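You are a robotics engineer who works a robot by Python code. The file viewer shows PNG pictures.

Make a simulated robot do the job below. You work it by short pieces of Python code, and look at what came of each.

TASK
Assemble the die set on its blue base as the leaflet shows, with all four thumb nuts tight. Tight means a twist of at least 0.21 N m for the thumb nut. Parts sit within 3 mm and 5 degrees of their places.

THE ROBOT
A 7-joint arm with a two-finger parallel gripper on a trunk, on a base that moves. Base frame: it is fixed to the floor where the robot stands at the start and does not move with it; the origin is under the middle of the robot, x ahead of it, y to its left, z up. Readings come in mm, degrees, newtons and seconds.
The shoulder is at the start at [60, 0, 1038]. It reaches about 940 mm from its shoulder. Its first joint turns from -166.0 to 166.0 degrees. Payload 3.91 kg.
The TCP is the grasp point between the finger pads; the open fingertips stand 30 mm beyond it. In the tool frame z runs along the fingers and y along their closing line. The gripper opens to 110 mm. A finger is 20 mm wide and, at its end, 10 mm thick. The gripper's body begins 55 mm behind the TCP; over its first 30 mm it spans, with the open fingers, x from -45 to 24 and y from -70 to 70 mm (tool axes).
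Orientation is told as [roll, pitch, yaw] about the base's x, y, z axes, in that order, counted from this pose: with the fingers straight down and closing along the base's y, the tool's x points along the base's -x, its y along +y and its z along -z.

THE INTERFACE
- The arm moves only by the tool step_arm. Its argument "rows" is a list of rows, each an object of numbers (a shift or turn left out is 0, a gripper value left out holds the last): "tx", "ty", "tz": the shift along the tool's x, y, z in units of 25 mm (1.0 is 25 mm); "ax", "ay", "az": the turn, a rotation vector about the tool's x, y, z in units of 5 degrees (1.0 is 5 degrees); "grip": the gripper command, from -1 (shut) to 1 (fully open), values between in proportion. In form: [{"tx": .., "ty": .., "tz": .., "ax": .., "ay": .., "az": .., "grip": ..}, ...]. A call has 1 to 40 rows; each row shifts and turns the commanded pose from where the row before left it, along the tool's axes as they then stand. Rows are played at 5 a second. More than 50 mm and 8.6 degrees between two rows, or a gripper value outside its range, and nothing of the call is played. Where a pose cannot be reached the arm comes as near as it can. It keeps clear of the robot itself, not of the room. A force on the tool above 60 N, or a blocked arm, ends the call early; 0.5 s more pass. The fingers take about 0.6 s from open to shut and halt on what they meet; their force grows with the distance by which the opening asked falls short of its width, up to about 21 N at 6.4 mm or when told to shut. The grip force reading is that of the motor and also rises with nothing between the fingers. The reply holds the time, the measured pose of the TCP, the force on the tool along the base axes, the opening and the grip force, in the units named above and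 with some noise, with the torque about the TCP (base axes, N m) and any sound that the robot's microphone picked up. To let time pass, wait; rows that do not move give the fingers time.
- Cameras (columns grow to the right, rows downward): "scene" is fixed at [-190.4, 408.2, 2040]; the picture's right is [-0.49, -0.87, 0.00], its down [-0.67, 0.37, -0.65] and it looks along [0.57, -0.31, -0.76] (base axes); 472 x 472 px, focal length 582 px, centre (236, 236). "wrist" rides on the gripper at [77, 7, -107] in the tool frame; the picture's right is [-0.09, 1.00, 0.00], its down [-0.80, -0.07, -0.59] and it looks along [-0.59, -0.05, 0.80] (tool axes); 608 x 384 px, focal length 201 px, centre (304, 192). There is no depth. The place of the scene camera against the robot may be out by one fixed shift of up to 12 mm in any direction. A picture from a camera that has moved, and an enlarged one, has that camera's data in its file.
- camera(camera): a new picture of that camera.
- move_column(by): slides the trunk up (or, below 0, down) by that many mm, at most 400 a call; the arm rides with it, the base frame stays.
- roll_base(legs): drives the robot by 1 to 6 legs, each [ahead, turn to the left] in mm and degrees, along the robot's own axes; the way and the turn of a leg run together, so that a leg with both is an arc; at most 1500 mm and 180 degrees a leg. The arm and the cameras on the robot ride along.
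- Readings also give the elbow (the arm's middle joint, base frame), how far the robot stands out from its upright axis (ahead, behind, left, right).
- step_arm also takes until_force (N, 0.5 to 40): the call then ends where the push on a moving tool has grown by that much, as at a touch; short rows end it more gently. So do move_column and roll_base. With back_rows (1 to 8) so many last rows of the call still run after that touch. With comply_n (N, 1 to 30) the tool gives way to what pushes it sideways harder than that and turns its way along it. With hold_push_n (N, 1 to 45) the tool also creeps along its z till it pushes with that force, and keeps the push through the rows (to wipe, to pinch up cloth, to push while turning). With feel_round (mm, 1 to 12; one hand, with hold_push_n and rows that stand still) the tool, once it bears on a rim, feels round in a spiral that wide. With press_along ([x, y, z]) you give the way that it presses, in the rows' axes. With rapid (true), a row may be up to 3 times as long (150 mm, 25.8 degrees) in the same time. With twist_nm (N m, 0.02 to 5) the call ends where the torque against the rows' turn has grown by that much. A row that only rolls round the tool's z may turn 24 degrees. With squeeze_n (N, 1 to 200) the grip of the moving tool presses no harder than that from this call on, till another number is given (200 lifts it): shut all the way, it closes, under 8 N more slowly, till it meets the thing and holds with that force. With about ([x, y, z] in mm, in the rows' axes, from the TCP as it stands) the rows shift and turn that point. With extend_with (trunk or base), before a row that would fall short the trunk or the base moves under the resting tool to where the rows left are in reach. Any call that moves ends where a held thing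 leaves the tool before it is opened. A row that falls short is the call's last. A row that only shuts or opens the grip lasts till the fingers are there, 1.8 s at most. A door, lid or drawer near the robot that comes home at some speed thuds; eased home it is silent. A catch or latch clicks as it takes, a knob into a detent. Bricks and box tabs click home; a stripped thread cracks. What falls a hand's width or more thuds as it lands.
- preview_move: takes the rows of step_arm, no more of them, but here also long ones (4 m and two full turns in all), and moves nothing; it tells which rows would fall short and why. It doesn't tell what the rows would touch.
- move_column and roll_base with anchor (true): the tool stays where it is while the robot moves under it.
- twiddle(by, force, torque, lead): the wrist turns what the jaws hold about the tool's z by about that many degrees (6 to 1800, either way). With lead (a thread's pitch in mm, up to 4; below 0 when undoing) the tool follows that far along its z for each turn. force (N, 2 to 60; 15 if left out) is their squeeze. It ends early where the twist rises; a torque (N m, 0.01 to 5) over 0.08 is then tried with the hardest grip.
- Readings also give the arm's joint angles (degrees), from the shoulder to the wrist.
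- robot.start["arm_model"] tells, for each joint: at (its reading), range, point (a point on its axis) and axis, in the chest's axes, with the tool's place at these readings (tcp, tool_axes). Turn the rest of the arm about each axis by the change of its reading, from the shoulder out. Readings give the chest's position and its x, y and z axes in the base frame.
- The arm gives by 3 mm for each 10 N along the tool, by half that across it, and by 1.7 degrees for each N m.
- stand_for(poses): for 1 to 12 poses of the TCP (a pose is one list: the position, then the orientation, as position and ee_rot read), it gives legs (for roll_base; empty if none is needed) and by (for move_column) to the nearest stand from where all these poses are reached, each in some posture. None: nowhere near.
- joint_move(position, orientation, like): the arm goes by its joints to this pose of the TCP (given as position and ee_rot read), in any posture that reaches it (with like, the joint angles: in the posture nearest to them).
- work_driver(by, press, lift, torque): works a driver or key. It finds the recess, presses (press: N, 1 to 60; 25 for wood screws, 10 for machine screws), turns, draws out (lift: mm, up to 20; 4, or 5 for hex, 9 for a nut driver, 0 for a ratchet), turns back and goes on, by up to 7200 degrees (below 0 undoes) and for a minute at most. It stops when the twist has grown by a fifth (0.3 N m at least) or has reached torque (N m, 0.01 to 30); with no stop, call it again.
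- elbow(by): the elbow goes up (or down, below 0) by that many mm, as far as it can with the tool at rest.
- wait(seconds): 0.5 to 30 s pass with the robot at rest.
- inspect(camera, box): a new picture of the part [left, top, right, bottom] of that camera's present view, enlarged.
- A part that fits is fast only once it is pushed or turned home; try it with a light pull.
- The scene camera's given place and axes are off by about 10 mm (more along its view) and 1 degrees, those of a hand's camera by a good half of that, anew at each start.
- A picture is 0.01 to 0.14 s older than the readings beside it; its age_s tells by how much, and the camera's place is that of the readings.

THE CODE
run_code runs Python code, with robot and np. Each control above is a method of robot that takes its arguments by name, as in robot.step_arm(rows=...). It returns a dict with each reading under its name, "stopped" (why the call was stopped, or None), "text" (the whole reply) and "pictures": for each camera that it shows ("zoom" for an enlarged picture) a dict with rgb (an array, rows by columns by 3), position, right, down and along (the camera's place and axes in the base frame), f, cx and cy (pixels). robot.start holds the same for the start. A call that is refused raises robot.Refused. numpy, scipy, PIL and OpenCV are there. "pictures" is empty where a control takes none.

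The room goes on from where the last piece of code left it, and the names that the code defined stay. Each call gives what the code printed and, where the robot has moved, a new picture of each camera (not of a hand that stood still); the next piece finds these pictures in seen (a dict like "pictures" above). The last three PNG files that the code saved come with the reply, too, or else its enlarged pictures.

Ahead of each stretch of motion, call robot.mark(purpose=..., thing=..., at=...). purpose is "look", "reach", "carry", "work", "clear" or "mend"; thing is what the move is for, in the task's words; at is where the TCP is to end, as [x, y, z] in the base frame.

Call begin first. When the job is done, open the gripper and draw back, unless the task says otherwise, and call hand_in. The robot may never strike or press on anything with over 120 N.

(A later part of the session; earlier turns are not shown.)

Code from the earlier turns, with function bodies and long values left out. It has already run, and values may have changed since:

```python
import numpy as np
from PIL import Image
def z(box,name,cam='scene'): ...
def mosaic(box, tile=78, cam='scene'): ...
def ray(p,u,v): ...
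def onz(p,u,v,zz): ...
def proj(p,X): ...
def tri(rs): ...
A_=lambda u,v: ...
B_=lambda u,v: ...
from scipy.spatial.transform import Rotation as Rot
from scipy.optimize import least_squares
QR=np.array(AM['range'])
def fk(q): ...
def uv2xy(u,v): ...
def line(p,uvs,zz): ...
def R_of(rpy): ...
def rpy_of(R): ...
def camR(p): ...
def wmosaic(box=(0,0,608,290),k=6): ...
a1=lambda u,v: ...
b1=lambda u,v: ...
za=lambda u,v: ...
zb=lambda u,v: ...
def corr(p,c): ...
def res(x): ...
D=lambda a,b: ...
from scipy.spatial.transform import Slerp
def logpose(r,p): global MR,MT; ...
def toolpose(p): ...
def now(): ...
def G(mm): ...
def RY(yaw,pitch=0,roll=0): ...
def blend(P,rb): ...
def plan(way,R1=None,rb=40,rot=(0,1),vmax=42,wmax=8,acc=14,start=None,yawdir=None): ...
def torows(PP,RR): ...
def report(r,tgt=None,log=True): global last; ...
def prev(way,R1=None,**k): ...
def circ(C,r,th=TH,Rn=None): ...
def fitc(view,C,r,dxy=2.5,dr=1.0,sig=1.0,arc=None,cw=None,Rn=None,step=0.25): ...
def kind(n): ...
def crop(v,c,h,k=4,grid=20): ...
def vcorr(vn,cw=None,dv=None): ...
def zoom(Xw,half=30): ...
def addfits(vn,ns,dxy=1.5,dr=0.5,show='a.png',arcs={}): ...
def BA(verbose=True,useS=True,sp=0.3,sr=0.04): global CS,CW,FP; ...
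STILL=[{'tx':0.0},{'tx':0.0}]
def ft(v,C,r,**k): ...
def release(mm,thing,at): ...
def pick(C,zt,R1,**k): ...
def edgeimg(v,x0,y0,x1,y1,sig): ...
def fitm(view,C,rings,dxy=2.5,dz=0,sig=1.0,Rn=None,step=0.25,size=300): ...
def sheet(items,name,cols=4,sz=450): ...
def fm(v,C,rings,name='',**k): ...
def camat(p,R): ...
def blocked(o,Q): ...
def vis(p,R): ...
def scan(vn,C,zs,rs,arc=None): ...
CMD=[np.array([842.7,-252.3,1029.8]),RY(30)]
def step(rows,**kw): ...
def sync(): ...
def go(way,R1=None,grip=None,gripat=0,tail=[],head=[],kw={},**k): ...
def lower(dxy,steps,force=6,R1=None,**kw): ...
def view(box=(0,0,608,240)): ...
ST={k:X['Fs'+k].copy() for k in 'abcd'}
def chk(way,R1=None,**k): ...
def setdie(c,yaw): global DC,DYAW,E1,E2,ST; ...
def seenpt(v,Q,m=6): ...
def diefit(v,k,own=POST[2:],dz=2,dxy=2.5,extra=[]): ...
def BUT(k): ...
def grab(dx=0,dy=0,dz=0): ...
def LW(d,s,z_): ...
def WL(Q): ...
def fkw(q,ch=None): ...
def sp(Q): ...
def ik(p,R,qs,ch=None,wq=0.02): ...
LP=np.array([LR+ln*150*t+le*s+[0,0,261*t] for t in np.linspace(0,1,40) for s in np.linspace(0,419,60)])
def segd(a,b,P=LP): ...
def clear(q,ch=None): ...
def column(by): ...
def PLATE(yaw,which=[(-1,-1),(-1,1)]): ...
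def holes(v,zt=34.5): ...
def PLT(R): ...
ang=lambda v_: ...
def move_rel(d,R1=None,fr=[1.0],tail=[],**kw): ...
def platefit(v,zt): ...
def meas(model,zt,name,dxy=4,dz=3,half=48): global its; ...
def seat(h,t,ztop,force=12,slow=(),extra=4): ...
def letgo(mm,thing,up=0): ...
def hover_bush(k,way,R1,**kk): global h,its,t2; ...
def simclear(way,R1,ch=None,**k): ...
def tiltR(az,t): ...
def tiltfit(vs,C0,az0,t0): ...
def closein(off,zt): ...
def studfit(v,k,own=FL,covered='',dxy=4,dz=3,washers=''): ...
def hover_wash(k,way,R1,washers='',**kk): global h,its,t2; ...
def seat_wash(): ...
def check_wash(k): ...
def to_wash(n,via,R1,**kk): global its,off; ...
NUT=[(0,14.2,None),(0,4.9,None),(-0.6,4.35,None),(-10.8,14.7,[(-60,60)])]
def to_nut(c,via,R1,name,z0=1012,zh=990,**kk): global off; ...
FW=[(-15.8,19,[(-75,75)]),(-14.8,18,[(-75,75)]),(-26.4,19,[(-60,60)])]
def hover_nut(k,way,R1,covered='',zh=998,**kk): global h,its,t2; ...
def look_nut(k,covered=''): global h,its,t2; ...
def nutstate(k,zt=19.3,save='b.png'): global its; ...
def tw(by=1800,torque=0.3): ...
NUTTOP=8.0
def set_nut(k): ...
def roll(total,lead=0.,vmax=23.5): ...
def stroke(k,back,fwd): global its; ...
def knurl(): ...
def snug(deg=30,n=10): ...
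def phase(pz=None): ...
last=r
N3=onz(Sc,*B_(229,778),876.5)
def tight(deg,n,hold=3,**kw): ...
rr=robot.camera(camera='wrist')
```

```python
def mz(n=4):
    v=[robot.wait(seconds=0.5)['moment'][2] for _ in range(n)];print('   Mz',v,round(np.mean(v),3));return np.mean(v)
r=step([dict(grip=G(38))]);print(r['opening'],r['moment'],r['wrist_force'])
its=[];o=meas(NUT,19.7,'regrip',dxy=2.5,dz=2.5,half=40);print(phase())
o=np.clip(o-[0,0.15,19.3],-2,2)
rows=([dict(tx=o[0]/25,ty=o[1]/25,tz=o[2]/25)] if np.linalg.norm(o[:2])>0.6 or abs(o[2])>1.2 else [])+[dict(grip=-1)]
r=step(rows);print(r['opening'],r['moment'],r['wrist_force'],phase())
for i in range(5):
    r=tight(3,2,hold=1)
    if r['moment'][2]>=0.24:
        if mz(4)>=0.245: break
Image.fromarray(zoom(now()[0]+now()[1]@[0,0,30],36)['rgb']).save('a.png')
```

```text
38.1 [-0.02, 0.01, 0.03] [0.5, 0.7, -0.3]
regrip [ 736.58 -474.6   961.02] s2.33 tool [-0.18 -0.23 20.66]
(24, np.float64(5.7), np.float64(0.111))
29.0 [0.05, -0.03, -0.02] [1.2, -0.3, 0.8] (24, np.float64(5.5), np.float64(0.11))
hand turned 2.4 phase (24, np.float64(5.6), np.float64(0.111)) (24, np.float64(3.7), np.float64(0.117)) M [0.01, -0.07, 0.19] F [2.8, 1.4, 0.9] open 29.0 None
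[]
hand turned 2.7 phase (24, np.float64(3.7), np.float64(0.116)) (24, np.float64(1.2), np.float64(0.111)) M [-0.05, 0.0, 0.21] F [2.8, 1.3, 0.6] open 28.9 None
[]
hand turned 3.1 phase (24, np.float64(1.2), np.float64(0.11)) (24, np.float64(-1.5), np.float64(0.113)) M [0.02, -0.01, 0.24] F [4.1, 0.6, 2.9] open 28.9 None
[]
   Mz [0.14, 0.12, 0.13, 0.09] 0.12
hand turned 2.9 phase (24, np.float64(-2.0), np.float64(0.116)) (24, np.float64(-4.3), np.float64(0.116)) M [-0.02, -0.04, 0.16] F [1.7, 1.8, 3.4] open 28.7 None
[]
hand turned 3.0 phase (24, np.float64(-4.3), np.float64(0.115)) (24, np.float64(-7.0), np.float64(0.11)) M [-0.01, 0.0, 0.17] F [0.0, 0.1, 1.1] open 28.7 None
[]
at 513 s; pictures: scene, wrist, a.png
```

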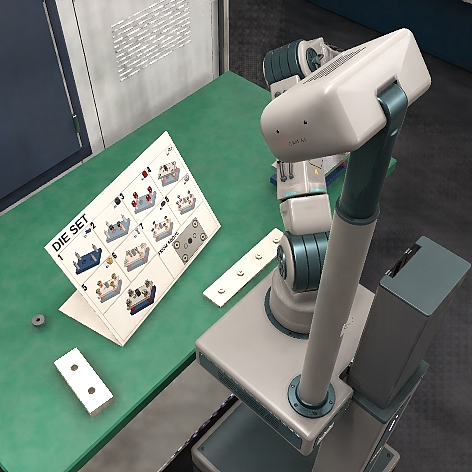

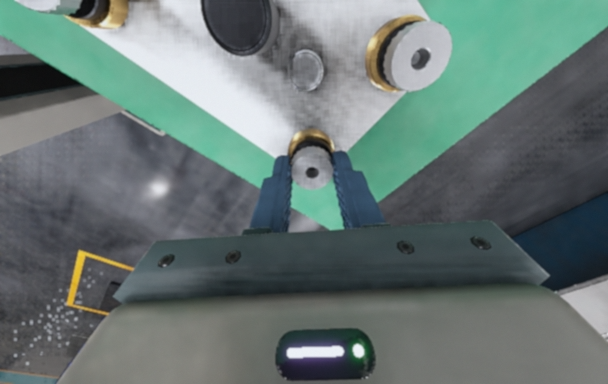

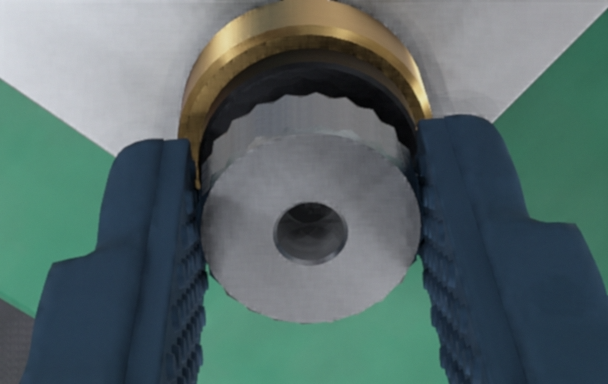

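```python
print(NUT,FW,STILL,N3,WL(np.array(N3)))
z=robot.inspect(camera='scene',box=[0,220,160,380])['pictures']['zoom']
Image.fromarray(z['rgb']).resize((944,944)).save('a.png')
```

```text
[(0, 14.2, None), (0, 4.9, None), (-0.6, 4.35, None), (-10.8, 14.7, [(-60, 60)])] [(-15.8, 19, [(-75, 75)]), (-14.8, 18, [(-75, 75)]), (-26.4, 19, [(-60, 60)])] [{'tx': 0.0}, {'tx': 0.0}] [648.95359069 443.35715487 876.5       ] [204.68690235 468.79479877 876.5       ]
at 513 s; pictures: a.png
```

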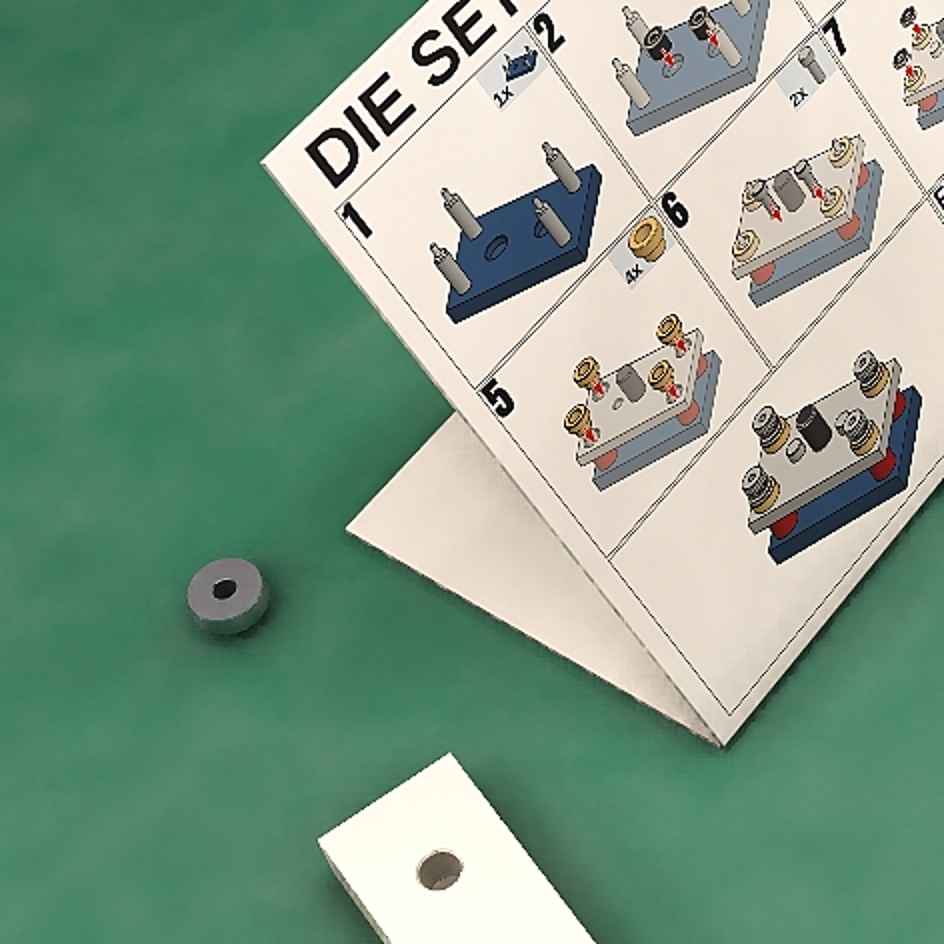

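```python
def RT(yaw,t): return RY(yaw)@Rot.from_euler('y',-t,degrees=True).as_matrix()   # tool z leans toward tool -x, wrist toward the camera side
def bodyc(p,R):
    L=(LP-p)@R;d=np.linalg.norm(np.maximum(0,np.abs(L-[-10.5,0,-95])-[34.5,70,40]),axis=1);return d.min().round(0).item()
def ik3(p,R,qs,q3):
    qs=np.array(qs,float)
    def f(q):
        a,b,_=fkw(q);return np.r_[a-p,np.degrees(Rot.from_matrix(R.T@b).as_rotvec())*3,(q[2]-q3),(q-qs)*0.002]
    s=least_squares(f,qs,bounds=(QR[:,0],QR[:,1]));return s.x,np.linalg.norm(s.fun[:6])
print(QR)
for yaw in(-30,-60,-85):
  for t in(0,8,12,15):
    R=RT(yaw,t);p=np.array(N3)-R@[0,0,19.3]
    for q3 in(0,-30):
        q,e=ik3(p,R,[-40,55,q3,75,0,55,100],q3)
        print(yaw,t,q3,clear(q),'body',bodyc(p,R),q.round(0),round(e,1))
print(now(),last['joint angles'],r['joint angles'])
```

```text
[[-164.  164.]
 [ -84.  118.]
 [-147.  147.]
 [   2.  147.]
 [-164.  164.]
 [-115.  115.]
 [-172.  172.]]
-30 0 0 {'fore': 43.0, 'fore2': 177.0, 'upper': 278.0, 'hand': 77.0, 'cam': 139.0} body 44.0 [-39.  57.   0.  82.   0.  41.  87.] 0.0
-30 0 -30 {'fore': 52.0, 'fore2': 188.0, 'upper': 293.0, 'hand': 77.0, 'cam': 139.0} body 44.0 [-57.  61. -30.  82.  37.  47.  62.] 0.0
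-30 8 0 {'fore': 60.0, 'fore2': 182.0, 'upper': 282.0, 'hand': 90.0, 'cam': 151.0} body 43.0 [-42.  57.  -0.  82. -12.  42.  99.] 0.0
-30 8 -30 {'fore': 74.0, 'fore2': 201.0, 'upper': 303.0, 'hand': 90.0, 'cam': 151.0} body 43.0 [-60.  61. -30.  82.  27.  44.  73.] 0.0
-30 12 0 {'fore': 71.0, 'fore2': 183.0, 'upper': 284.0, 'hand': 99.0, 'cam': 157.0} body 43.0 [-43.  57.  -0.  82. -18.  42. 104.] 0.0
-30 12 -30 {'fore': 86.0, 'fore2': 207.0, 'upper': 307.0, 'hand': 99.0, 'cam': 157.0} body 43.0 [-62.  62. -30.  82.  21.  43.  78.] 0.0
-30 15 0 {'fore': 79.0, 'fore2': 184.0, 'upper': 284.0, 'hand': 106.0, 'cam': 161.0} body 42.0 [-44.  58.  -0.  82. -22.  43. 109.] 0.0
-30 15 -30 {'fore': 95.0, 'fore2': 211.0, 'upper': 310.0, 'hand': 106.0, 'cam': 161.0} body 42.0 [-63.  62. -30.  82.  17.  42.  82.] 0.0
-60 0 0 {'fore': 43.0, 'fore2': 177.0, 'upper': 278.0, 'hand': 77.0, 'cam': 164.0} body 34.0 [-39.  57.  -0.  82.   0.  41. 117.] 0.0
-60 0 -30 {'fore': 52.0, 'fore2': 188.0, 'upper': 293.0, 'hand': 77.0, 'cam': 164.0} body 34.0 [-57.  61. -30.  82.  37.  47.  92.] 0.0
-60 8 0 {'fore': 63.0, 'fore2': 171.0, 'upper': 270.0, 'hand': 101.0, 'cam': 180.0} body 41.0 [-41.  59.  -0.  78.  -9.  48. 126.] 0.0
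-60 8 -30 {'fore': 77.0, 'fore2': 190.0, 'upper': 290.0, 'hand': 101.0, 'cam': 180.0} body 41.0 [-59.  63. -30.  78.  26.  50. 103.] 0.0
-60 12 0 {'fore': 73.0, 'fore2': 167.0, 'upper': 265.0, 'hand': 114.0, 'cam': 189.0} body 48.0 [-43.  60.  -0.  75. -13.  51. 129.] 0.0
-60 12 -30 {'fore': 90.0, 'fore2': 190.0, 'upper': 287.0, 'hand': 114.0, 'cam': 189.0} body 48.0 [-60.  64. -30.  75.  21.  53. 108.] 0.0
-60 15 0 {'fore': 81.0, 'fore2': 164.0, 'upper': 260.0, 'hand': 125.0, 'cam': 195.0} body 55.0 [-43.  61.  -0.  73. -16.  54. 132.] 0.0
-60 15 -30 {'fore': 99.0, 'fore2': 190.0, 'upper': 284.0, 'hand': 124.0, 'cam': 195.0} body 55.0 [-60.  65. -30.  73.  18.  55. 111.] 0.0
-85 0 0 {'fore': 43.0, 'fore2': 177.0, 'upper': 278.0, 'hand': 77.0, 'cam': 176.0} body 44.0 [-39.  57.  -0.  82.   0.  41. 142.] 0.0
-85 0 -30 {'fore': 52.0, 'fore2': 188.0, 'upper': 293.0, 'hand': 77.0, 'cam': 176.0} body 44.0 [-57.  61. -30.  82.  37.  47. 117.] 0.0
-85 8 0 {'fore': 62.0, 'fore2': 163.0, 'upper': 260.0, 'hand': 106.0, 'cam': 195.0} body 64.0 [-40.  60.  -0.  75.  -6.  52. 147.] 0.0
-85 8 -30 {'fore': 75.0, 'fore2': 179.0, 'upper': 279.0, 'hand': 106.0, 'cam': 195.0} body 64.0 [-58.  64. -30.  75.  27.  55. 127.] 0.0
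-85 12 0 {'fore': 69.0, 'fore2': 155.0, 'upper': 250.0, 'hand': 122.0, 'cam': 205.0} body 75.0 [-41.  62.  -0.  71.  -8.  57. 149.] 0.0
-85 12 -30 {'fore': 85.0, 'fore2': 174.0, 'upper': 270.0, 'hand': 121.0, 'cam': 205.0} body 75.0 [-58.  66. -30.  71.  24.  59. 130.] 0.0
-85 15 0 {'fore': 74.0, 'fore2': 148.0, 'upper': 242.0, 'hand': 133.0, 'cam': 211.0} body 82.0 [-42.  64.  -0.  68. -10.  61. 150.] 0.0
-85 15 -30 {'fore': 92.0, 'fore2': 169.0, 'upper': 262.0, 'hand': 133.0, 'cam': 211.0} body 82.0 [-58.  68. -30.  68.  21.  63. 132.] 0.0
(array([ 735.48411183, -474.51601942,  980.9725122 ]), array([[ 0.47194003,  0.88161574,  0.00512855],
       [ 0.88160425, -0.47196293,  0.00499357],
       [ 0.0068229 ,  0.00216468, -0.99997438]])) [44.1, 51.5, -30.0, 84.3, 30.0, 52.3, -7.6] [37.5, 55.4, -41.7, 84.4, 41.6, 56.4, 45.5]
at 513 s; pictures: none, as the robot has not moved
```

```python
last=r;sync()
def simclear2(way,R1,q3=None,**k):
    PP,RR,fi=plan(way,R1,start=tuple(CMD),**k);q=np.array(last['joint angles']);m={}
    for i,(p,R) in enumerate(zip(PP,RR)):
        q,e=ik(p,R,q) if q3 is None else ik3(p,R,q,q3);c=clear(q)
        c['fing']=min(segd(p+R@[0,s*35,30],p+R@[0,s*45,-55])[0] for s in(-1,1)).round(0).item();c['body']=bodyc(p,R)
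        for a,b in c.items():
            if b<m.get(a,(999,))[0]: m[a]=(b,i)
    print(len(PP)-1,m,q.round(0),round(e,2))
R3=RT(-65,12);P3=np.array(N3)-R3@[0,0,19.8];pre=P3-R3@[0,0,22];print(WL(P3),WL(pre))
p=CMD[0].copy()
way3=[[p[0],p[1],1040],list(LW(0,430,1080)),list(LW(195,560,1050)),list(LW(WL(pre)[0],WL(pre)[1]+22,pre[2]+45)),list(pre)]
K3=dict(rb=[25,110,70,25],rot=(0.05,0.7),vmax=47,acc=13)
for q3 in(None,0,-20,-50): simclear2(way3,R3,q3,**K3)
chk(way3,R3,**K3)
```

```text
[205.00627135 472.89904326 895.86732249] [205.3611258  477.45931491 917.38656971]
30 {'fore': (97.0, 30), 'fore2': (198.0, 30), 'upper': (293.0, 30), 'hand': (97.0, 22), 'cam': (152.0, 19), 'fing': (35.0, 21), 'body': (25.0, 22)} [-58.  62. -27.  74.  17.  55. 115.] 0.0
30 {'fore': (86.0, 30), 'fore2': (180.0, 30), 'upper': (274.0, 30), 'hand': (97.0, 22), 'cam': (152.0, 19), 'fing': (35.0, 21), 'body': (25.0, 22)} [-43.  59.  -0.  74. -12.  55. 133.] 0.0
30 {'fore': (94.0, 30), 'fore2': (194.0, 30), 'upper': (289.0, 30), 'hand': (97.0, 22), 'cam': (152.0, 19), 'fing': (35.0, 21), 'body': (25.0, 22)} [-54.  61. -20.  74.   9.  55. 120.] 0.0
30 {'fore': (104.0, 30), 'fore2': (211.0, 30), 'upper': (304.0, 30), 'hand': (97.0, 22), 'cam': (152.0, 19), 'fing': (35.0, 21), 'body': (25.0, 22)} [-69.  70. -50.  74.  42.  62. 101.] 0.0
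30 rows every row is in reach
at 513 s; pictures: scene, wrist
```

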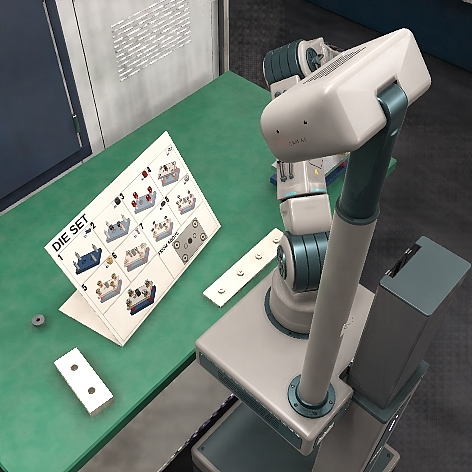

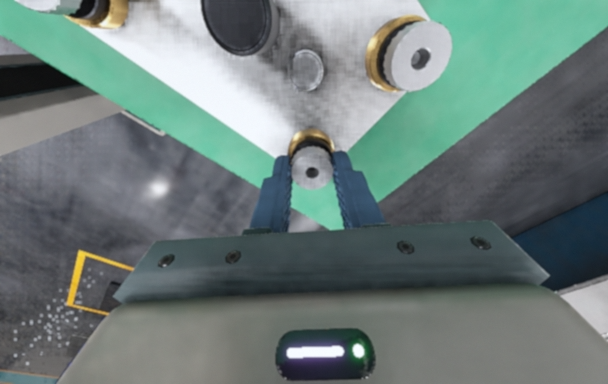

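```python
way3=[[p[0],p[1],1040],list(LW(-30,110,1075)),list(LW(0,520,1075)),list(LW(200,580,1030)),list(LW(WL(pre)[0],WL(pre)[1]+18,pre[2]+36)),list(pre)]
K3=dict(rb=[25,150,90,60,20],rot=(0.05,0.7),vmax=47,acc=13)
for q3 in(None,0,-50): simclear2(way3,R3,q3,**K3)
chk(way3,R3,**K3);print(np.round(way3,0))
```

```text
31 {'fore': (98.0, 31), 'fore2': (199.0, 31), 'upper': (294.0, 31), 'hand': (116.0, 31), 'cam': (146.0, 18), 'fing': (68.0, 20), 'body': (52.0, 31)} [-59.  63. -29.  74.  19.  56. 114.] 0.0
31 {'fore': (86.0, 31), 'fore2': (180.0, 31), 'upper': (274.0, 31), 'hand': (116.0, 31), 'cam': (146.0, 18), 'fing': (68.0, 20), 'body': (52.0, 31)} [-43.  59.  -0.  74. -12.  55. 133.] 0.0
31 {'fore': (104.0, 31), 'fore2': (211.0, 31), 'upper': (304.0, 31), 'hand': (116.0, 31), 'cam': (146.0, 18), 'fing': (68.0, 20), 'body': (52.0, 31)} [-69.  70. -50.  74.  42.  62. 101.] 0.0
31 rows every row is in reach
[[ 735. -475. 1040.]
 [ 621.   16. 1075.]
 [ 446.  387. 1075.]
 [ 590.  538. 1030.]
 [ 636.  467.  953.]
 [ 645.  451.  917.]]
at 513 s; pictures: scene, wrist
```

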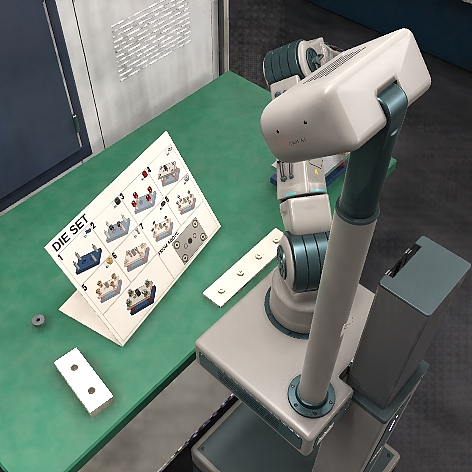

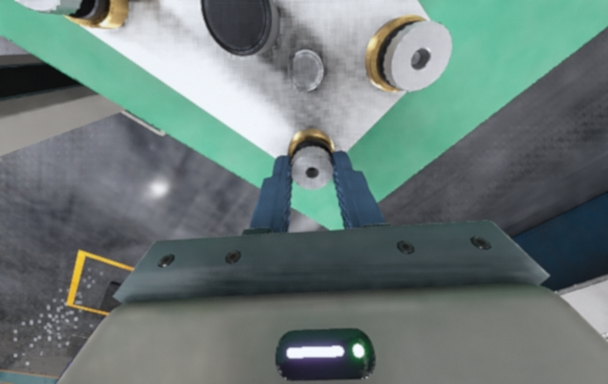

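```python
letgo(52,'thumb nut');sync()
robot.mark(purpose='reach',thing='thumb nut',at=[float(x) for x in P3])
go(way3,R3,tail=STILL,**K3)
print(clear(np.array(last['joint angles'])))
its=[];p,R=now();pz=zoom(np.array(N3),45);n3=fm(pz,N3,NUT,'nut3',dxy=8,dz=3);sheet(its,'b.png')
```

```text
open 51.9 [-0.1, -0.1, 0.5]
t 520.4 TCP [651.18 451.67 914.28] rpy [ -0.25 -12.08 -65.2 ] ('err', array([ 5.9 ,  0.43, -3.11])) F [0.0, -0.4, 0.6] M [0.03, -0.03, -0.03] open 51.9 gf 0.0 stop None
   q [-61.8, 65.5, -35.8, 72.5, 26.9, 58.0, 109.3] elbow [405.2, 293.0, 1296.5] chest [261.0, -73.9, 1165.0]
    ['mean force: [0.47, -0.16, -0.2]', "joints allow a turn about the tool's z of: [80.0, -330.0]"]
{'fore': 98.0, 'fore2': 196.0, 'upper': 289.0, 'hand': 119.0, 'cam': 193.0}
nut3 [650.48 444.63 875.46] s2.77 tool [ 2.16 -3.41 39.25]
at 520 s; pictures: scene, wrist, b.png
```

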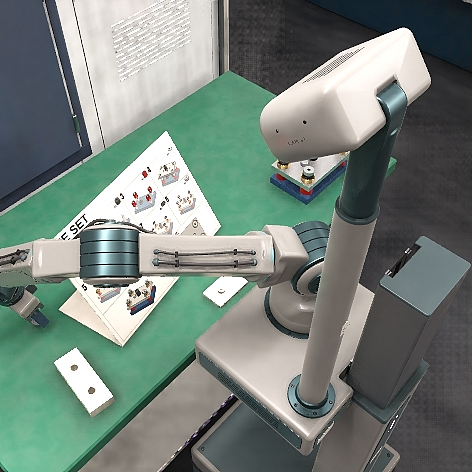

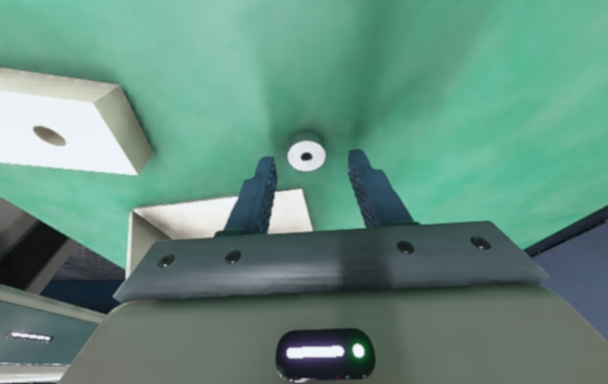

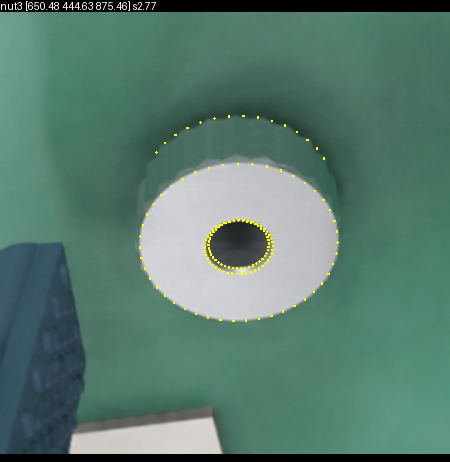

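```python
o=R.T@(n3-p)-[-1.1,0.15,19.8]
robot.mark(purpose='reach',thing='thumb nut',at=[float(x) for x in p+R@o])
report(step([dict(tx=o[0]/25*.7,ty=o[1]/25*.7,tz=o[2]*.35/25),dict(tx=o[0]/25*.3,ty=o[1]/25*.3,tz=o[2]*.45/25),dict(tz=o[2]*.2/25)]))
its=[];o=meas(NUT,19.8,'nut3',dxy=4,dz=3,half=40)-[-1.1,0.15,19.8];print(o)
if np.linalg.norm(o)<4.5:
    grab(*o);o3=meas(NUT,19.8,'held',dxy=3,dz=3,half=40);Rg=now()[1];ax3=Rg.T@[0,0,-1.];print(o3,ax3)
sheet(its,'b.png')
```

```text
t 521.5 TCP [646.92 449.3  894.75] rpy [ -0.18 -12.02 -65.23]  F [-1.7, 0.3, -0.6] M [0.02, 0.02, -0.01] open 51.9 gf 0.0 stop None
   q [-61.8, 66.8, -35.1, 73.3, 27.4, 56.0, 109.3] elbow [407.8, 299.2, 1285.6] chest [261.1, -73.9, 1165.0]
    ["joints allow a turn about the tool's z of: [80.0, -330.0]"]
nut3 [649.64 444.85 875.53] s2.67 tool [-1.07  0.67 19.88]
[0.03337263 0.51876043 0.08004132]
t 522.5 TCP [647.06 448.99 894.38] rpy [ -0.17 -12.03 -65.23]  F [0.7, -1.4, 0.5] M [0.01, -0.03, -0.01] open 28.9 gf 20.8 stop None
   q [-61.8, 66.8, -35.1, 73.4, 27.4, 55.9, 109.3] elbow [407.8, 299.2, 1285.6] chest [261.1, -73.9, 1165.0]
    ['mean force: [0.14, 0.25, 0.31]', "joints allow a turn about the tool's z of: [80.0, -330.0]"]
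held [649.4  443.99 875.57] s2.64 tool [-1.48  0.09 19.55]
[-1.48495047  0.08718591 19.54537548] [0.20846639 0.00296021 0.97802505]
at 523 s; pictures: scene, wrist, b.png
```

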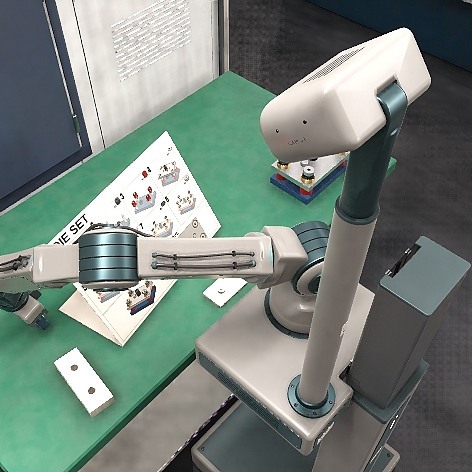

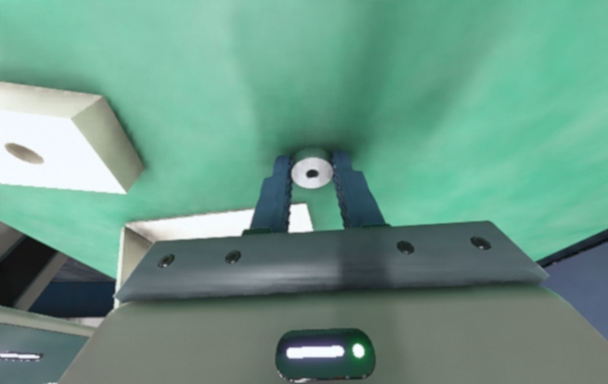

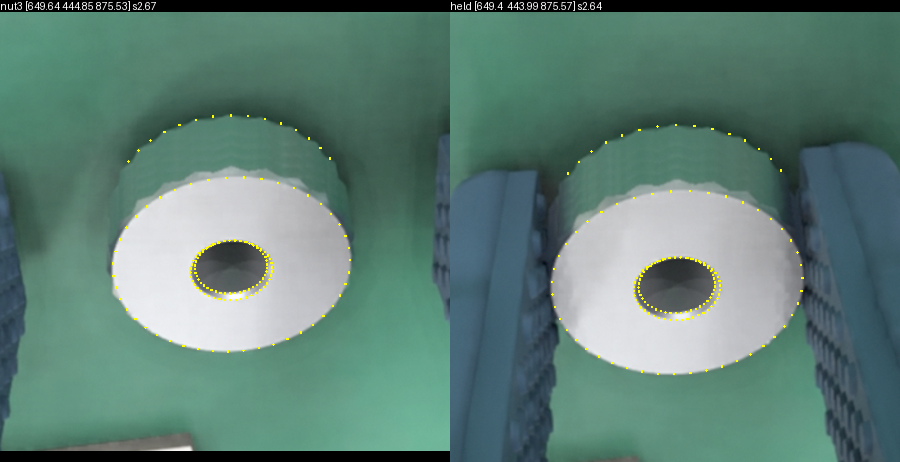

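```python
s=ST['a'];R1=Rot.from_euler('z',140,degrees=True).as_matrix()@Rg
hv=np.array([s[0],s[1],979.])-R1@o3;p=CMD[0].copy();w=WL(p)
way=[list(LW(w[0],w[1]+14,p[2]+55)),list(LW(200,580,1030)),list(LW(0,520,1075)),list(LW(-20,110,1075)),[hv[0],hv[1],1045],list(hv)]
K=dict(rb=[25,60,90,150,25],rot=(0.42,0.95),vmax=47,acc=13)
for q3 in(None,0): simclear2(way,R1,q3,**K)
ok=chk(way,R1,**K);print(hv,rpy_of(R1))
```

```text
33 {'fore': (93.0, 0), 'fore2': (188.0, 0), 'upper': (284.0, 0), 'hand': (119.0, 0), 'cam': (155.0, 12), 'fing': (65.0, 11), 'body': (55.0, 0)} [  31.   42.  -28.  101.   39.   52. -138.] 0.0
33 {'fore': (74.0, 0), 'fore2': (162.0, 0), 'upper': (259.0, 0), 'hand': (119.0, 0), 'cam': (155.0, 12), 'fing': (65.0, 11), 'body': (55.0, 0)} [  51.   38.    0.  101.   16.   46. -120.] 0.0
33 rows every row is in reach
[ 765.07809509 -303.74693169  997.80656268] [ -0.17341763 -12.03249397  74.76599934]
at 523 s; pictures: scene, wrist
```

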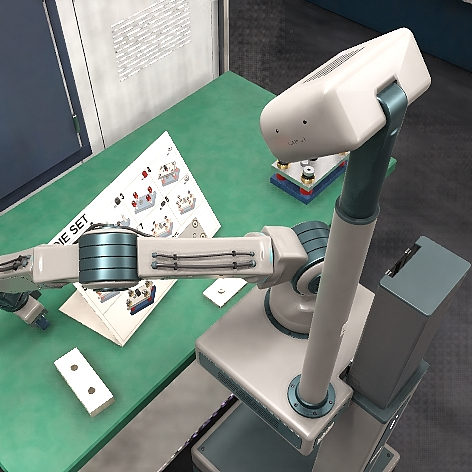

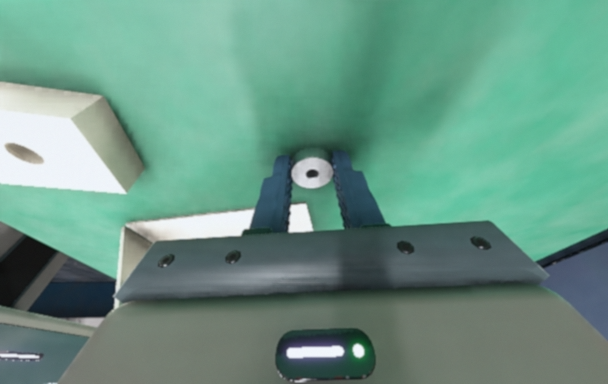

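```python
way[-1][2]+=2
robot.mark(purpose='carry',thing='thumb nut',at=[float(hv[0]),float(hv[1]),986.])
go(way,R1,tail=STILL,**K)
v=look_nut('a','bcd');print('nut axis in base',(now()[1]@ax3).round(3))
```

```text
t 529.6 TCP [ 763.79 -303.87  997.58] rpy [ -0.46 -11.89  74.66] ('err', array([-1.29, -0.13, -2.23])) F [-0.4, 0.6, 0.0] M [-0.05, 0.01, 0.0] open 28.9 gf 20.8 stop None
   q [29.5, 41.9, -29.9, 101.3, 40.1, 52.6, -138.5] elbow [584.6, -127.2, 1422.7] chest [261.2, -74.2, 1164.5]
    ['mean force: [0.23, 0.2, -0.96]', "joints allow a turn about the tool's z of: [330.0, -110.0]"]
held [ 765.32 -298.53  978.54] s2.28 tool [-1.52  0.1  19.78]
stud a via b [ 766.06 -299.26  953.07] s2.28 tool [ 4.23 -0.61 44.61]
flange [ 765.98 -299.31  953.07] s2.33 tool [ 4.29 -0.55 44.59]
offset [  0.74  -0.74 -25.47]
nut axis in base [ 0.004 -0.004 -1.   ]
at 530 s; pictures: scene, wrist, b.png
```

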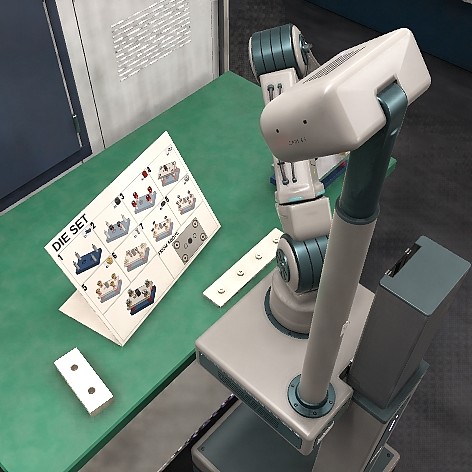

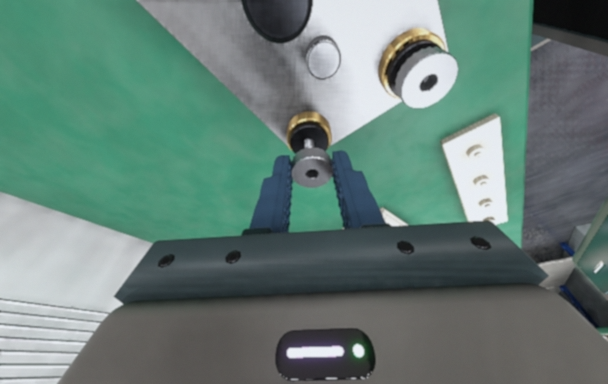

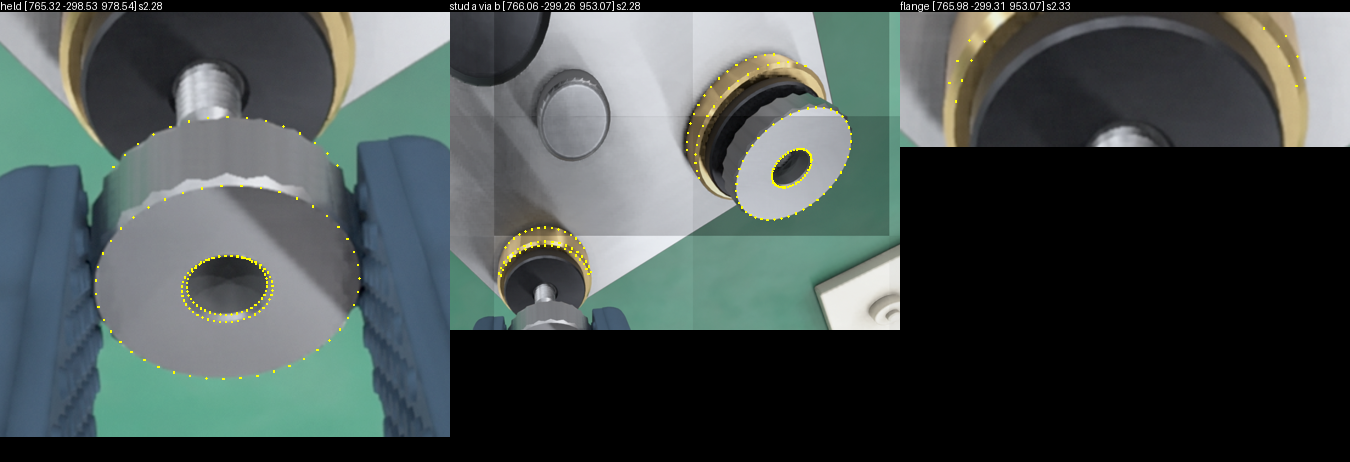

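```python
dd,ot=set_nut('a');print(dd,ot)
v=view();p,R=now();its=[];o=ST['b']-ST['a']
rings=list(FW)+[(o+[0,0,-15.8],19,[(-75,75)]),(o+[0,0,-26.4],19,[(-60,60)]),(o+[0,0,NUTTOP],14.2,None),(o+[0,0,NUTTOP],4.9,None)]
t3=fm(v,ST['a'],rings,'stud a via b',dxy=4,dz=3,sig=1.3);h3=fm(zoom(p+R@[0,0,30],36),p+R@o3,NUT,'held',dxy=2,dz=2);print('nut - stud',h3-t3)
```

```text
t 532.6 TCP [ 764.87 -303.16  986.93] rpy [ -0.44 -11.97  74.62]  F [0.0, 0.9, -0.2] M [0.05, 0.08, 0.0] open 28.9 gf 21.2 stop stopped in row 12: the force on the tool changed by as much as was asked; the commanded pose now lies on the row's line, as far along as the tool got
   q [30.3, 43.2, -29.0, 101.1, 40.8, 51.6, -139.1] elbow [593.0, -136.7, 1418.0] chest [261.2, -74.2, 1164.5]
    ["joints allow a turn about the tool's z of: [330.0, -110.0]", "stopped in row 12: the force on the tool changed by as much as was asked; the commanded pose now lies on the row's line, as far along as the tool got"]
went down 10.7 of 12.5
nut [ 766.36 -298.03  968.09] s2.34 tool [-1.32  0.07 19.54]
stud [ 766.27 -298.21  955.07] s2.38 tool [ 1.58  0.2  32.24]
nut - stud [ 0.09  0.18 13.02]
[ 0.08842664  0.1796378  13.02420081] [-1.31879104  0.07007473 19.5365434 ]
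stud a via b [ 766.28 -298.14  955.07] s2.30 tool [ 1.51  0.22 32.25]
held [ 766.38 -297.93  967.97] s2.34 tool [-1.39  0.08 19.68]
nut - stud [ 0.09572986  0.20517913 12.89990281]
at 533 s; pictures: scene, wrist, b.png
```

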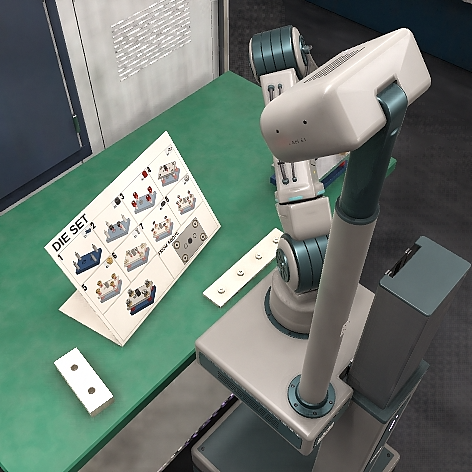

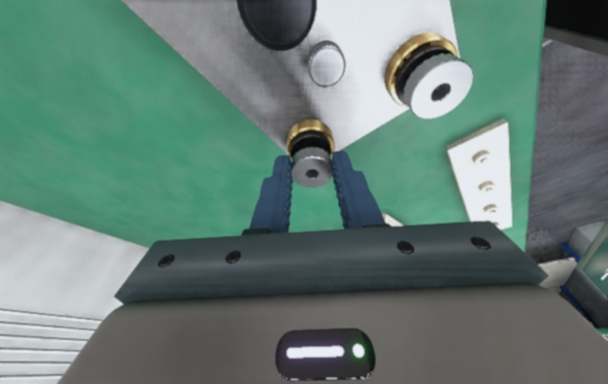

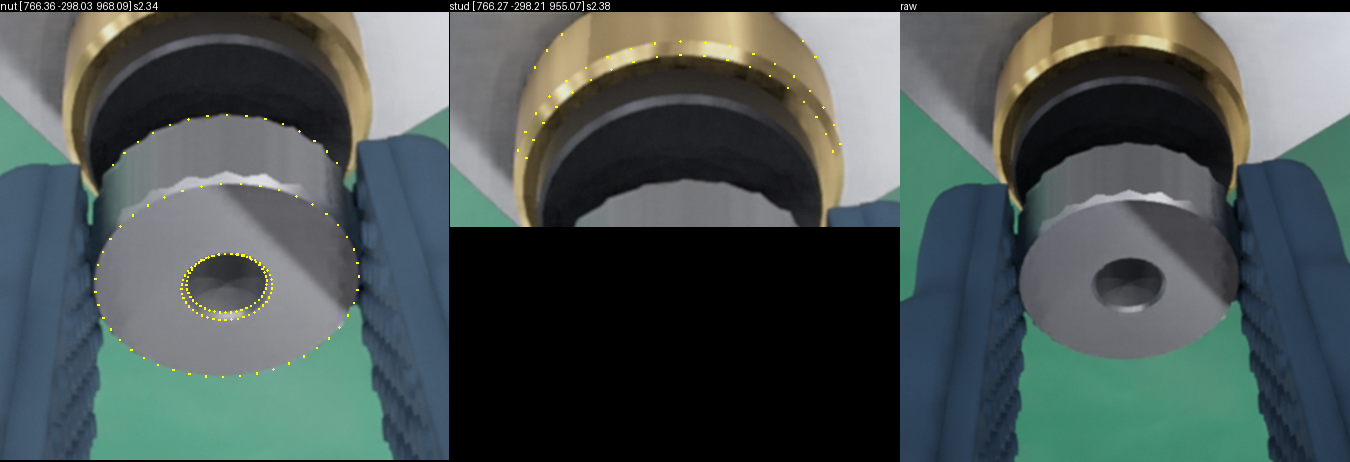

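```python
axv=(R.T@[0,0,-1.]+ax3)/2;axv/=np.linalg.norm(axv);ct=(ot+R.T@(h3-p))/2+axv*10;print(axv,ct)
n=34;w_=np.ones(n);w_[[0,-1]]=0.5;w_*=270/w_.sum();print(w_.max())
rows=[dict(ax=float(axv[0]*a/5),ay=float(axv[1]*a/5),az=float(axv[2]*a/5)) for a in w_]
pv=robot.preview_move(rows=rows)['text'];print(pv)
if 'every row is in reach' in pv:
    robot.mark(purpose='work',thing='thumb nut',at=[float(ST['a'][0]),float(ST['a'][1]),982.])
    r=step(rows,hold_push_n=4,twist_nm=0.2,about=[float(x) for x in ct],press_along=[float(x) for x in axv]);report(r,log=False)
    a,b=nutstate('a')
```

```text
[0.20795783 0.00521339 0.9781239 ] [ 0.72620087  0.12799387 29.38860578]
8.181818181818182
every row is in reach
t 539.8 TCP [ 772.12 -301.64  985.63] rpy [ -0.22 -12.11 164.48]  F [-4.1, -1.2, 3.1] M [0.08, 0.02, 0.07] open 28.9 gf 21.3 stop None
   q [3.2, 71.8, -73.6, 92.8, 61.6, 80.5, 124.8] elbow [681.3, 3.0, 1275.9] chest [260.6, -74.2, 1164.5]
    ["joints allow a turn about the tool's z of: [50.0, -360.0]"]
nut [ 767.02 -300.28  966.95] s2.42 tool [-1.25  0.13 19.37]
stud [ 767.05 -300.26  955.07] s2.36 tool [ 1.27  0.15 30.99]
nut - stud [-0.04 -0.02 11.89]
at 540 s; pictures: scene, wrist, b.png
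```

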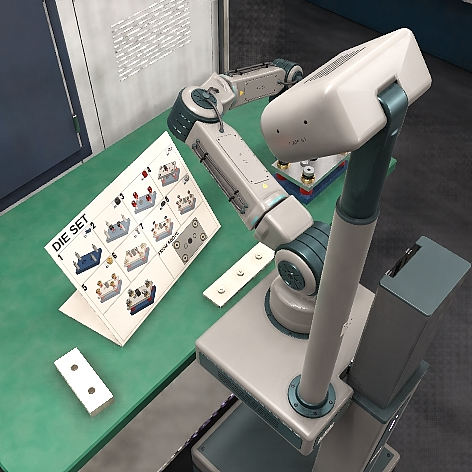

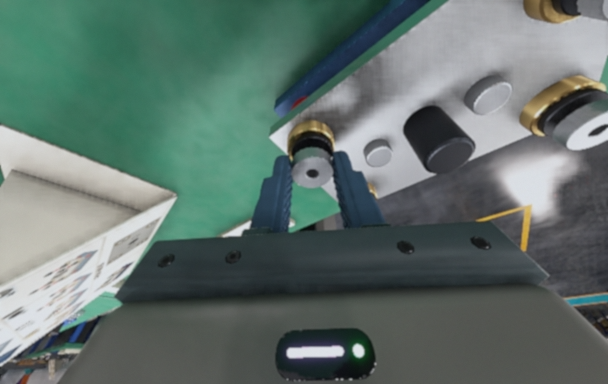

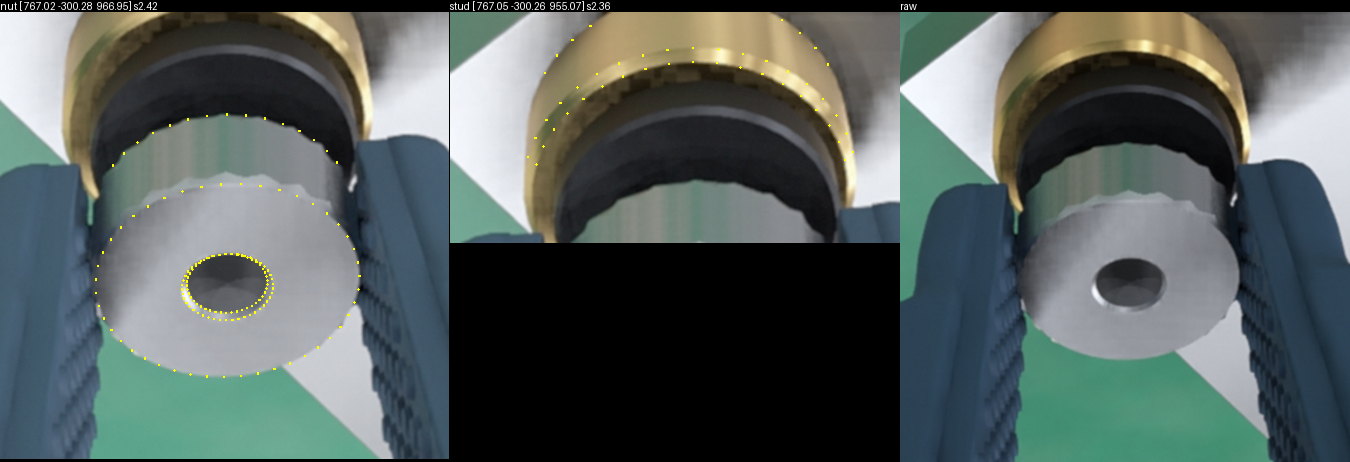

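```python
p,R=now();Rv=RY(rpy_of(R)[2]);pv_=a-Rv@[0,0.15,19.3]
Rs=Slerp([0,1],Rot.from_matrix([R,Rv]))([0,.5,1]).as_matrix()
rows=[dict(grip=G(41))]+torows(np.array([p,(p+pv_)/2,pv_]),Rs)+roll(-270)+[dict(tx=0.)]
r=step(rows);report(r,log=False);sync()
its=[];o=meas(NUT,19.7,'regrip',dxy=3.5,dz=3,half=40);sheet(its,'a.png')
o=o-[0,0.15,19.5]
if np.abs(o).max()<3.5:
    rows=([dict(tx=o[0]/25,ty=o[1]/25,tz=o[2]/25)] if np.linalg.norm(o[:2])>0.6 or abs(o[2])>1.2 else [])+[dict(grip=-1)]
    r=step(rows);y0=rpy_of(now()[1])[2]
    r=step(roll(270,1.25),twist_nm=0.17);y1=rpy_of(now()[1])[2];back=(y0-y1+5)%360-5;tot=270+back
    print(back);report(r,log=False);a,b=nutstate('a')
```

```text
t 544.3 TCP [ 766.93 -299.03  983.35] rpy [-0.28 -0.29 75.11]  F [-0.3, -0.1, -0.7] M [0.01, 0.0, 0.01] open 40.7 gf 0.0 stop None
   q [25.8, 41.4, -27.6, 103.8, 28.0, 41.6, -126.2] elbow [592.4, -112.6, 1426.4] chest [261.2, -74.4, 1164.7]
    ["joints allow a turn about the tool's z of: [330.0, -120.0]"]
regrip [ 766.46 -298.7   966.4 ] s2.41 tool [-0.11  0.63 16.95]
270.1767740747253
t 548.7 TCP [ 766.21 -299.16  985.57] rpy [7.0000e-02 1.1000e-01 1.6486e+02]  F [-1.9, 0.4, 0.0] M [-0.03, -0.04, -0.02] open 28.8 gf 21.1 stop None
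   q [-0.4, 67.3, -73.4, 103.9, 70.7, 69.4, 116.3] elbow [666.7, 20.3, 1300.5] chest [261.1, -74.0, 1162.8]
    ["joints allow a turn about the tool's z of: [60.0, -360.0]"]
nut [ 766.11 -299.34  965.41] s2.61 tool [-0.09  0.17 20.16]
stud [ 766.27 -299.3   955.07] s2.36 tool [ 0.05  0.09 30.5 ]
nut - stud [-0.17 -0.03 10.35]
at 549 s; pictures: scene, wrist, a.png, b.png
```

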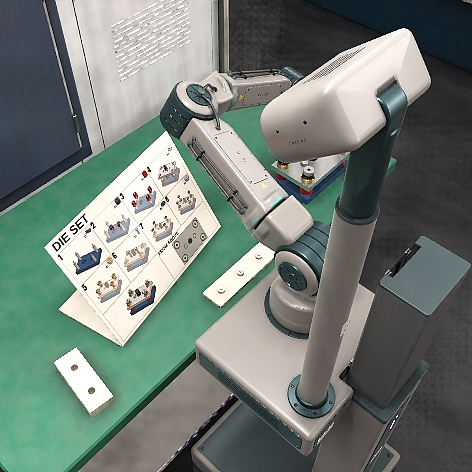

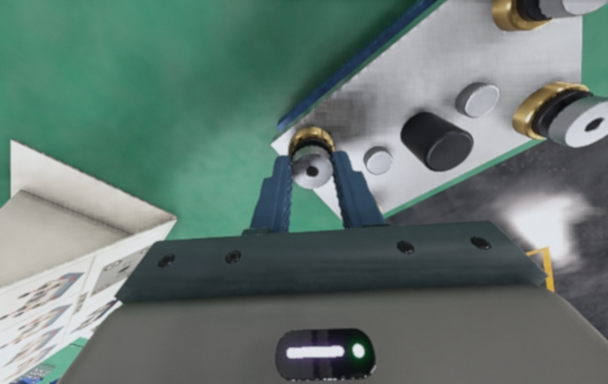

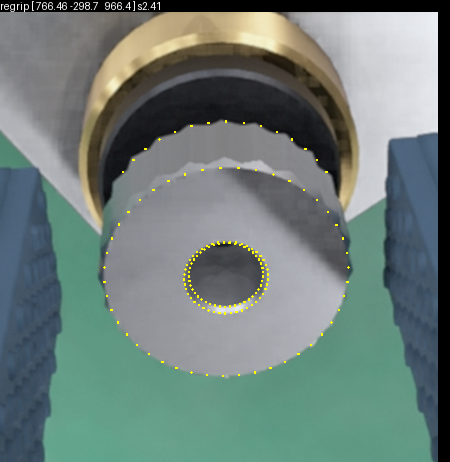

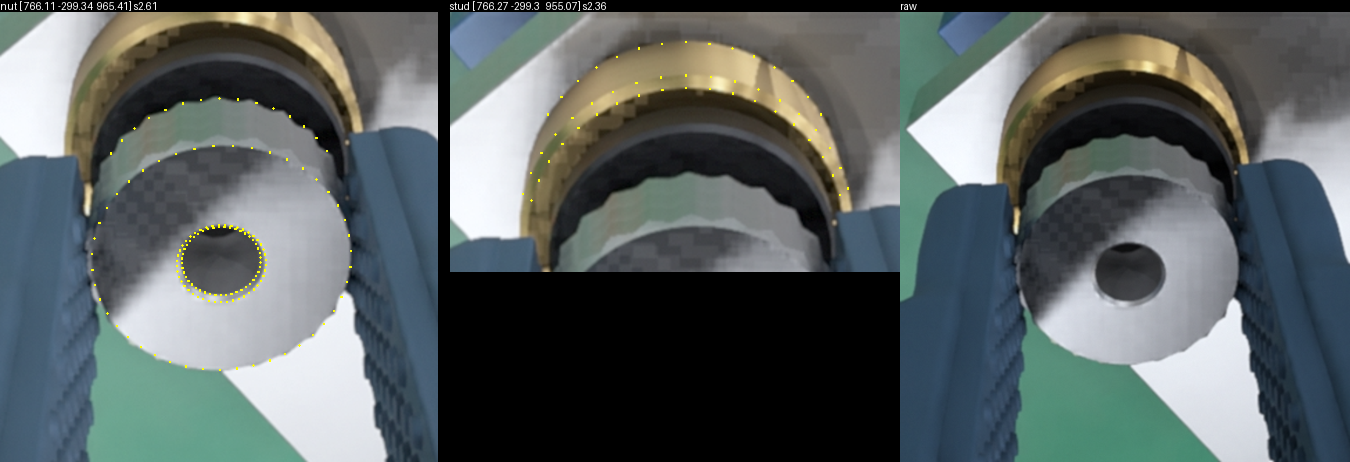

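```python
print(clear(np.array(r['joint angles'])))
for i in range(5):
    r,t_=stroke('a',back,270);back=t_;tot+=t_
    a,b=nutstate('a')
    if r['stopped'] or np.linalg.norm(r['wrist_force'])>15 or np.linalg.norm((a-b)[:2])>2: break
print(tot);report(r,log=False)
```

```text
{'fore': 204.0, 'fore2': 204.0, 'upper': 223.0, 'hand': 273.0, 'cam': 316.0}
regrip [ 766.81 -297.89  963.57] s2.46 tool [-0.89  0.15 20.89]
turned 270 F [-2.2, -3.5, 1.4] M [-0.16, 0.12, 0.02] stop None q [-0.6, 68.1, -74.0, 103.9, 71.6, 70.1, 116.0]
nut [ 766.36 -299.09  964.39] s2.59 tool [ 0.08  0.19 19.75]
stud [ 766.63 -299.09  955.07] s2.34 tool [ 0.29  0.11 29.08]
nut - stud [-0.26 -0.    9.32]
regrip [ 766.63 -299.14  964.56] s2.45 tool [ 0.41 -0.51 18.49]
turned 270 F [-4.4, -1.7, 0.4] M [0.0, 0.05, 0.01] stop None q [-0.5, 68.5, -74.1, 103.6, 71.5, 70.5, 116.0]
nut [ 767.01 -298.93  963.47] s2.53 tool [ 0.22  0.17 19.8 ]
stud [ 767.2  -298.96  955.07] s2.33 tool [ 0.43  0.14 28.21]
nut - stud [-0.19  0.02  8.41]
regrip [ 766.96 -298.66  963.88] s2.51 tool [ 0.47 -0.3  19.34]
turned 270 F [-3.7, 0.1, 1.5] M [-0.02, 0.06, 0.01] stop None q [-0.5, 68.8, -74.1, 103.7, 72.1, 70.5, 115.0]
nut [ 766.98 -299.05  962.82] s2.46 tool [ 0.07  0.16 20.19]
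stud [ 767.16 -299.01  955.07] s2.34 tool [ 0.22  0.08 27.94]
nut - stud [-0.18 -0.04  7.75]
regrip [ 767.58 -299.45  962.12] s2.45 tool [ 0.07  0.57 20.74]
turned 126 F [0.3, -0.3, 0.9] M [-0.03, -0.01, -0.12] stop stopped in row 8: the torque grew by the amount asked; the commanded pose is now the measured one q [7.4, 54.0, -56.1, 103.5, 55.4, 54.9, -21.1]
nut [ 768.03 -298.52  962.21] s2.20 tool [ 0.59  0.11 20.61]
stud [ 767.61 -298.23  955.07] s1.99 tool [ 1.1  -0.04 27.75]
nut - stud [ 0.42 -0.29  7.14]
1476.7714863643282
t 580.1 TCP [ 768.29 -299.05  982.82] rpy [  0.11  -0.08 -49.46]  F [0.3, -0.3, 0.9] M [-0.03, -0.01, -0.12] open 28.6 gf 21.4 stop stopped in row 8: the torque grew by the amount asked; the commanded pose is now the measured one
   q [7.4, 54.0, -56.1, 103.5, 55.4, 54.9, -21.1] elbow [641.2, -31.2, 1372.2] chest [261.4, -72.7, 1165.6]
    ["joints allow a turn about the tool's z of: [200.0, -240.0]", 'stopped in row 8: the torque grew by the amount asked; the commanded pose is now the measured one']
at 580 s; pictures: scene, wrist, b.png
```

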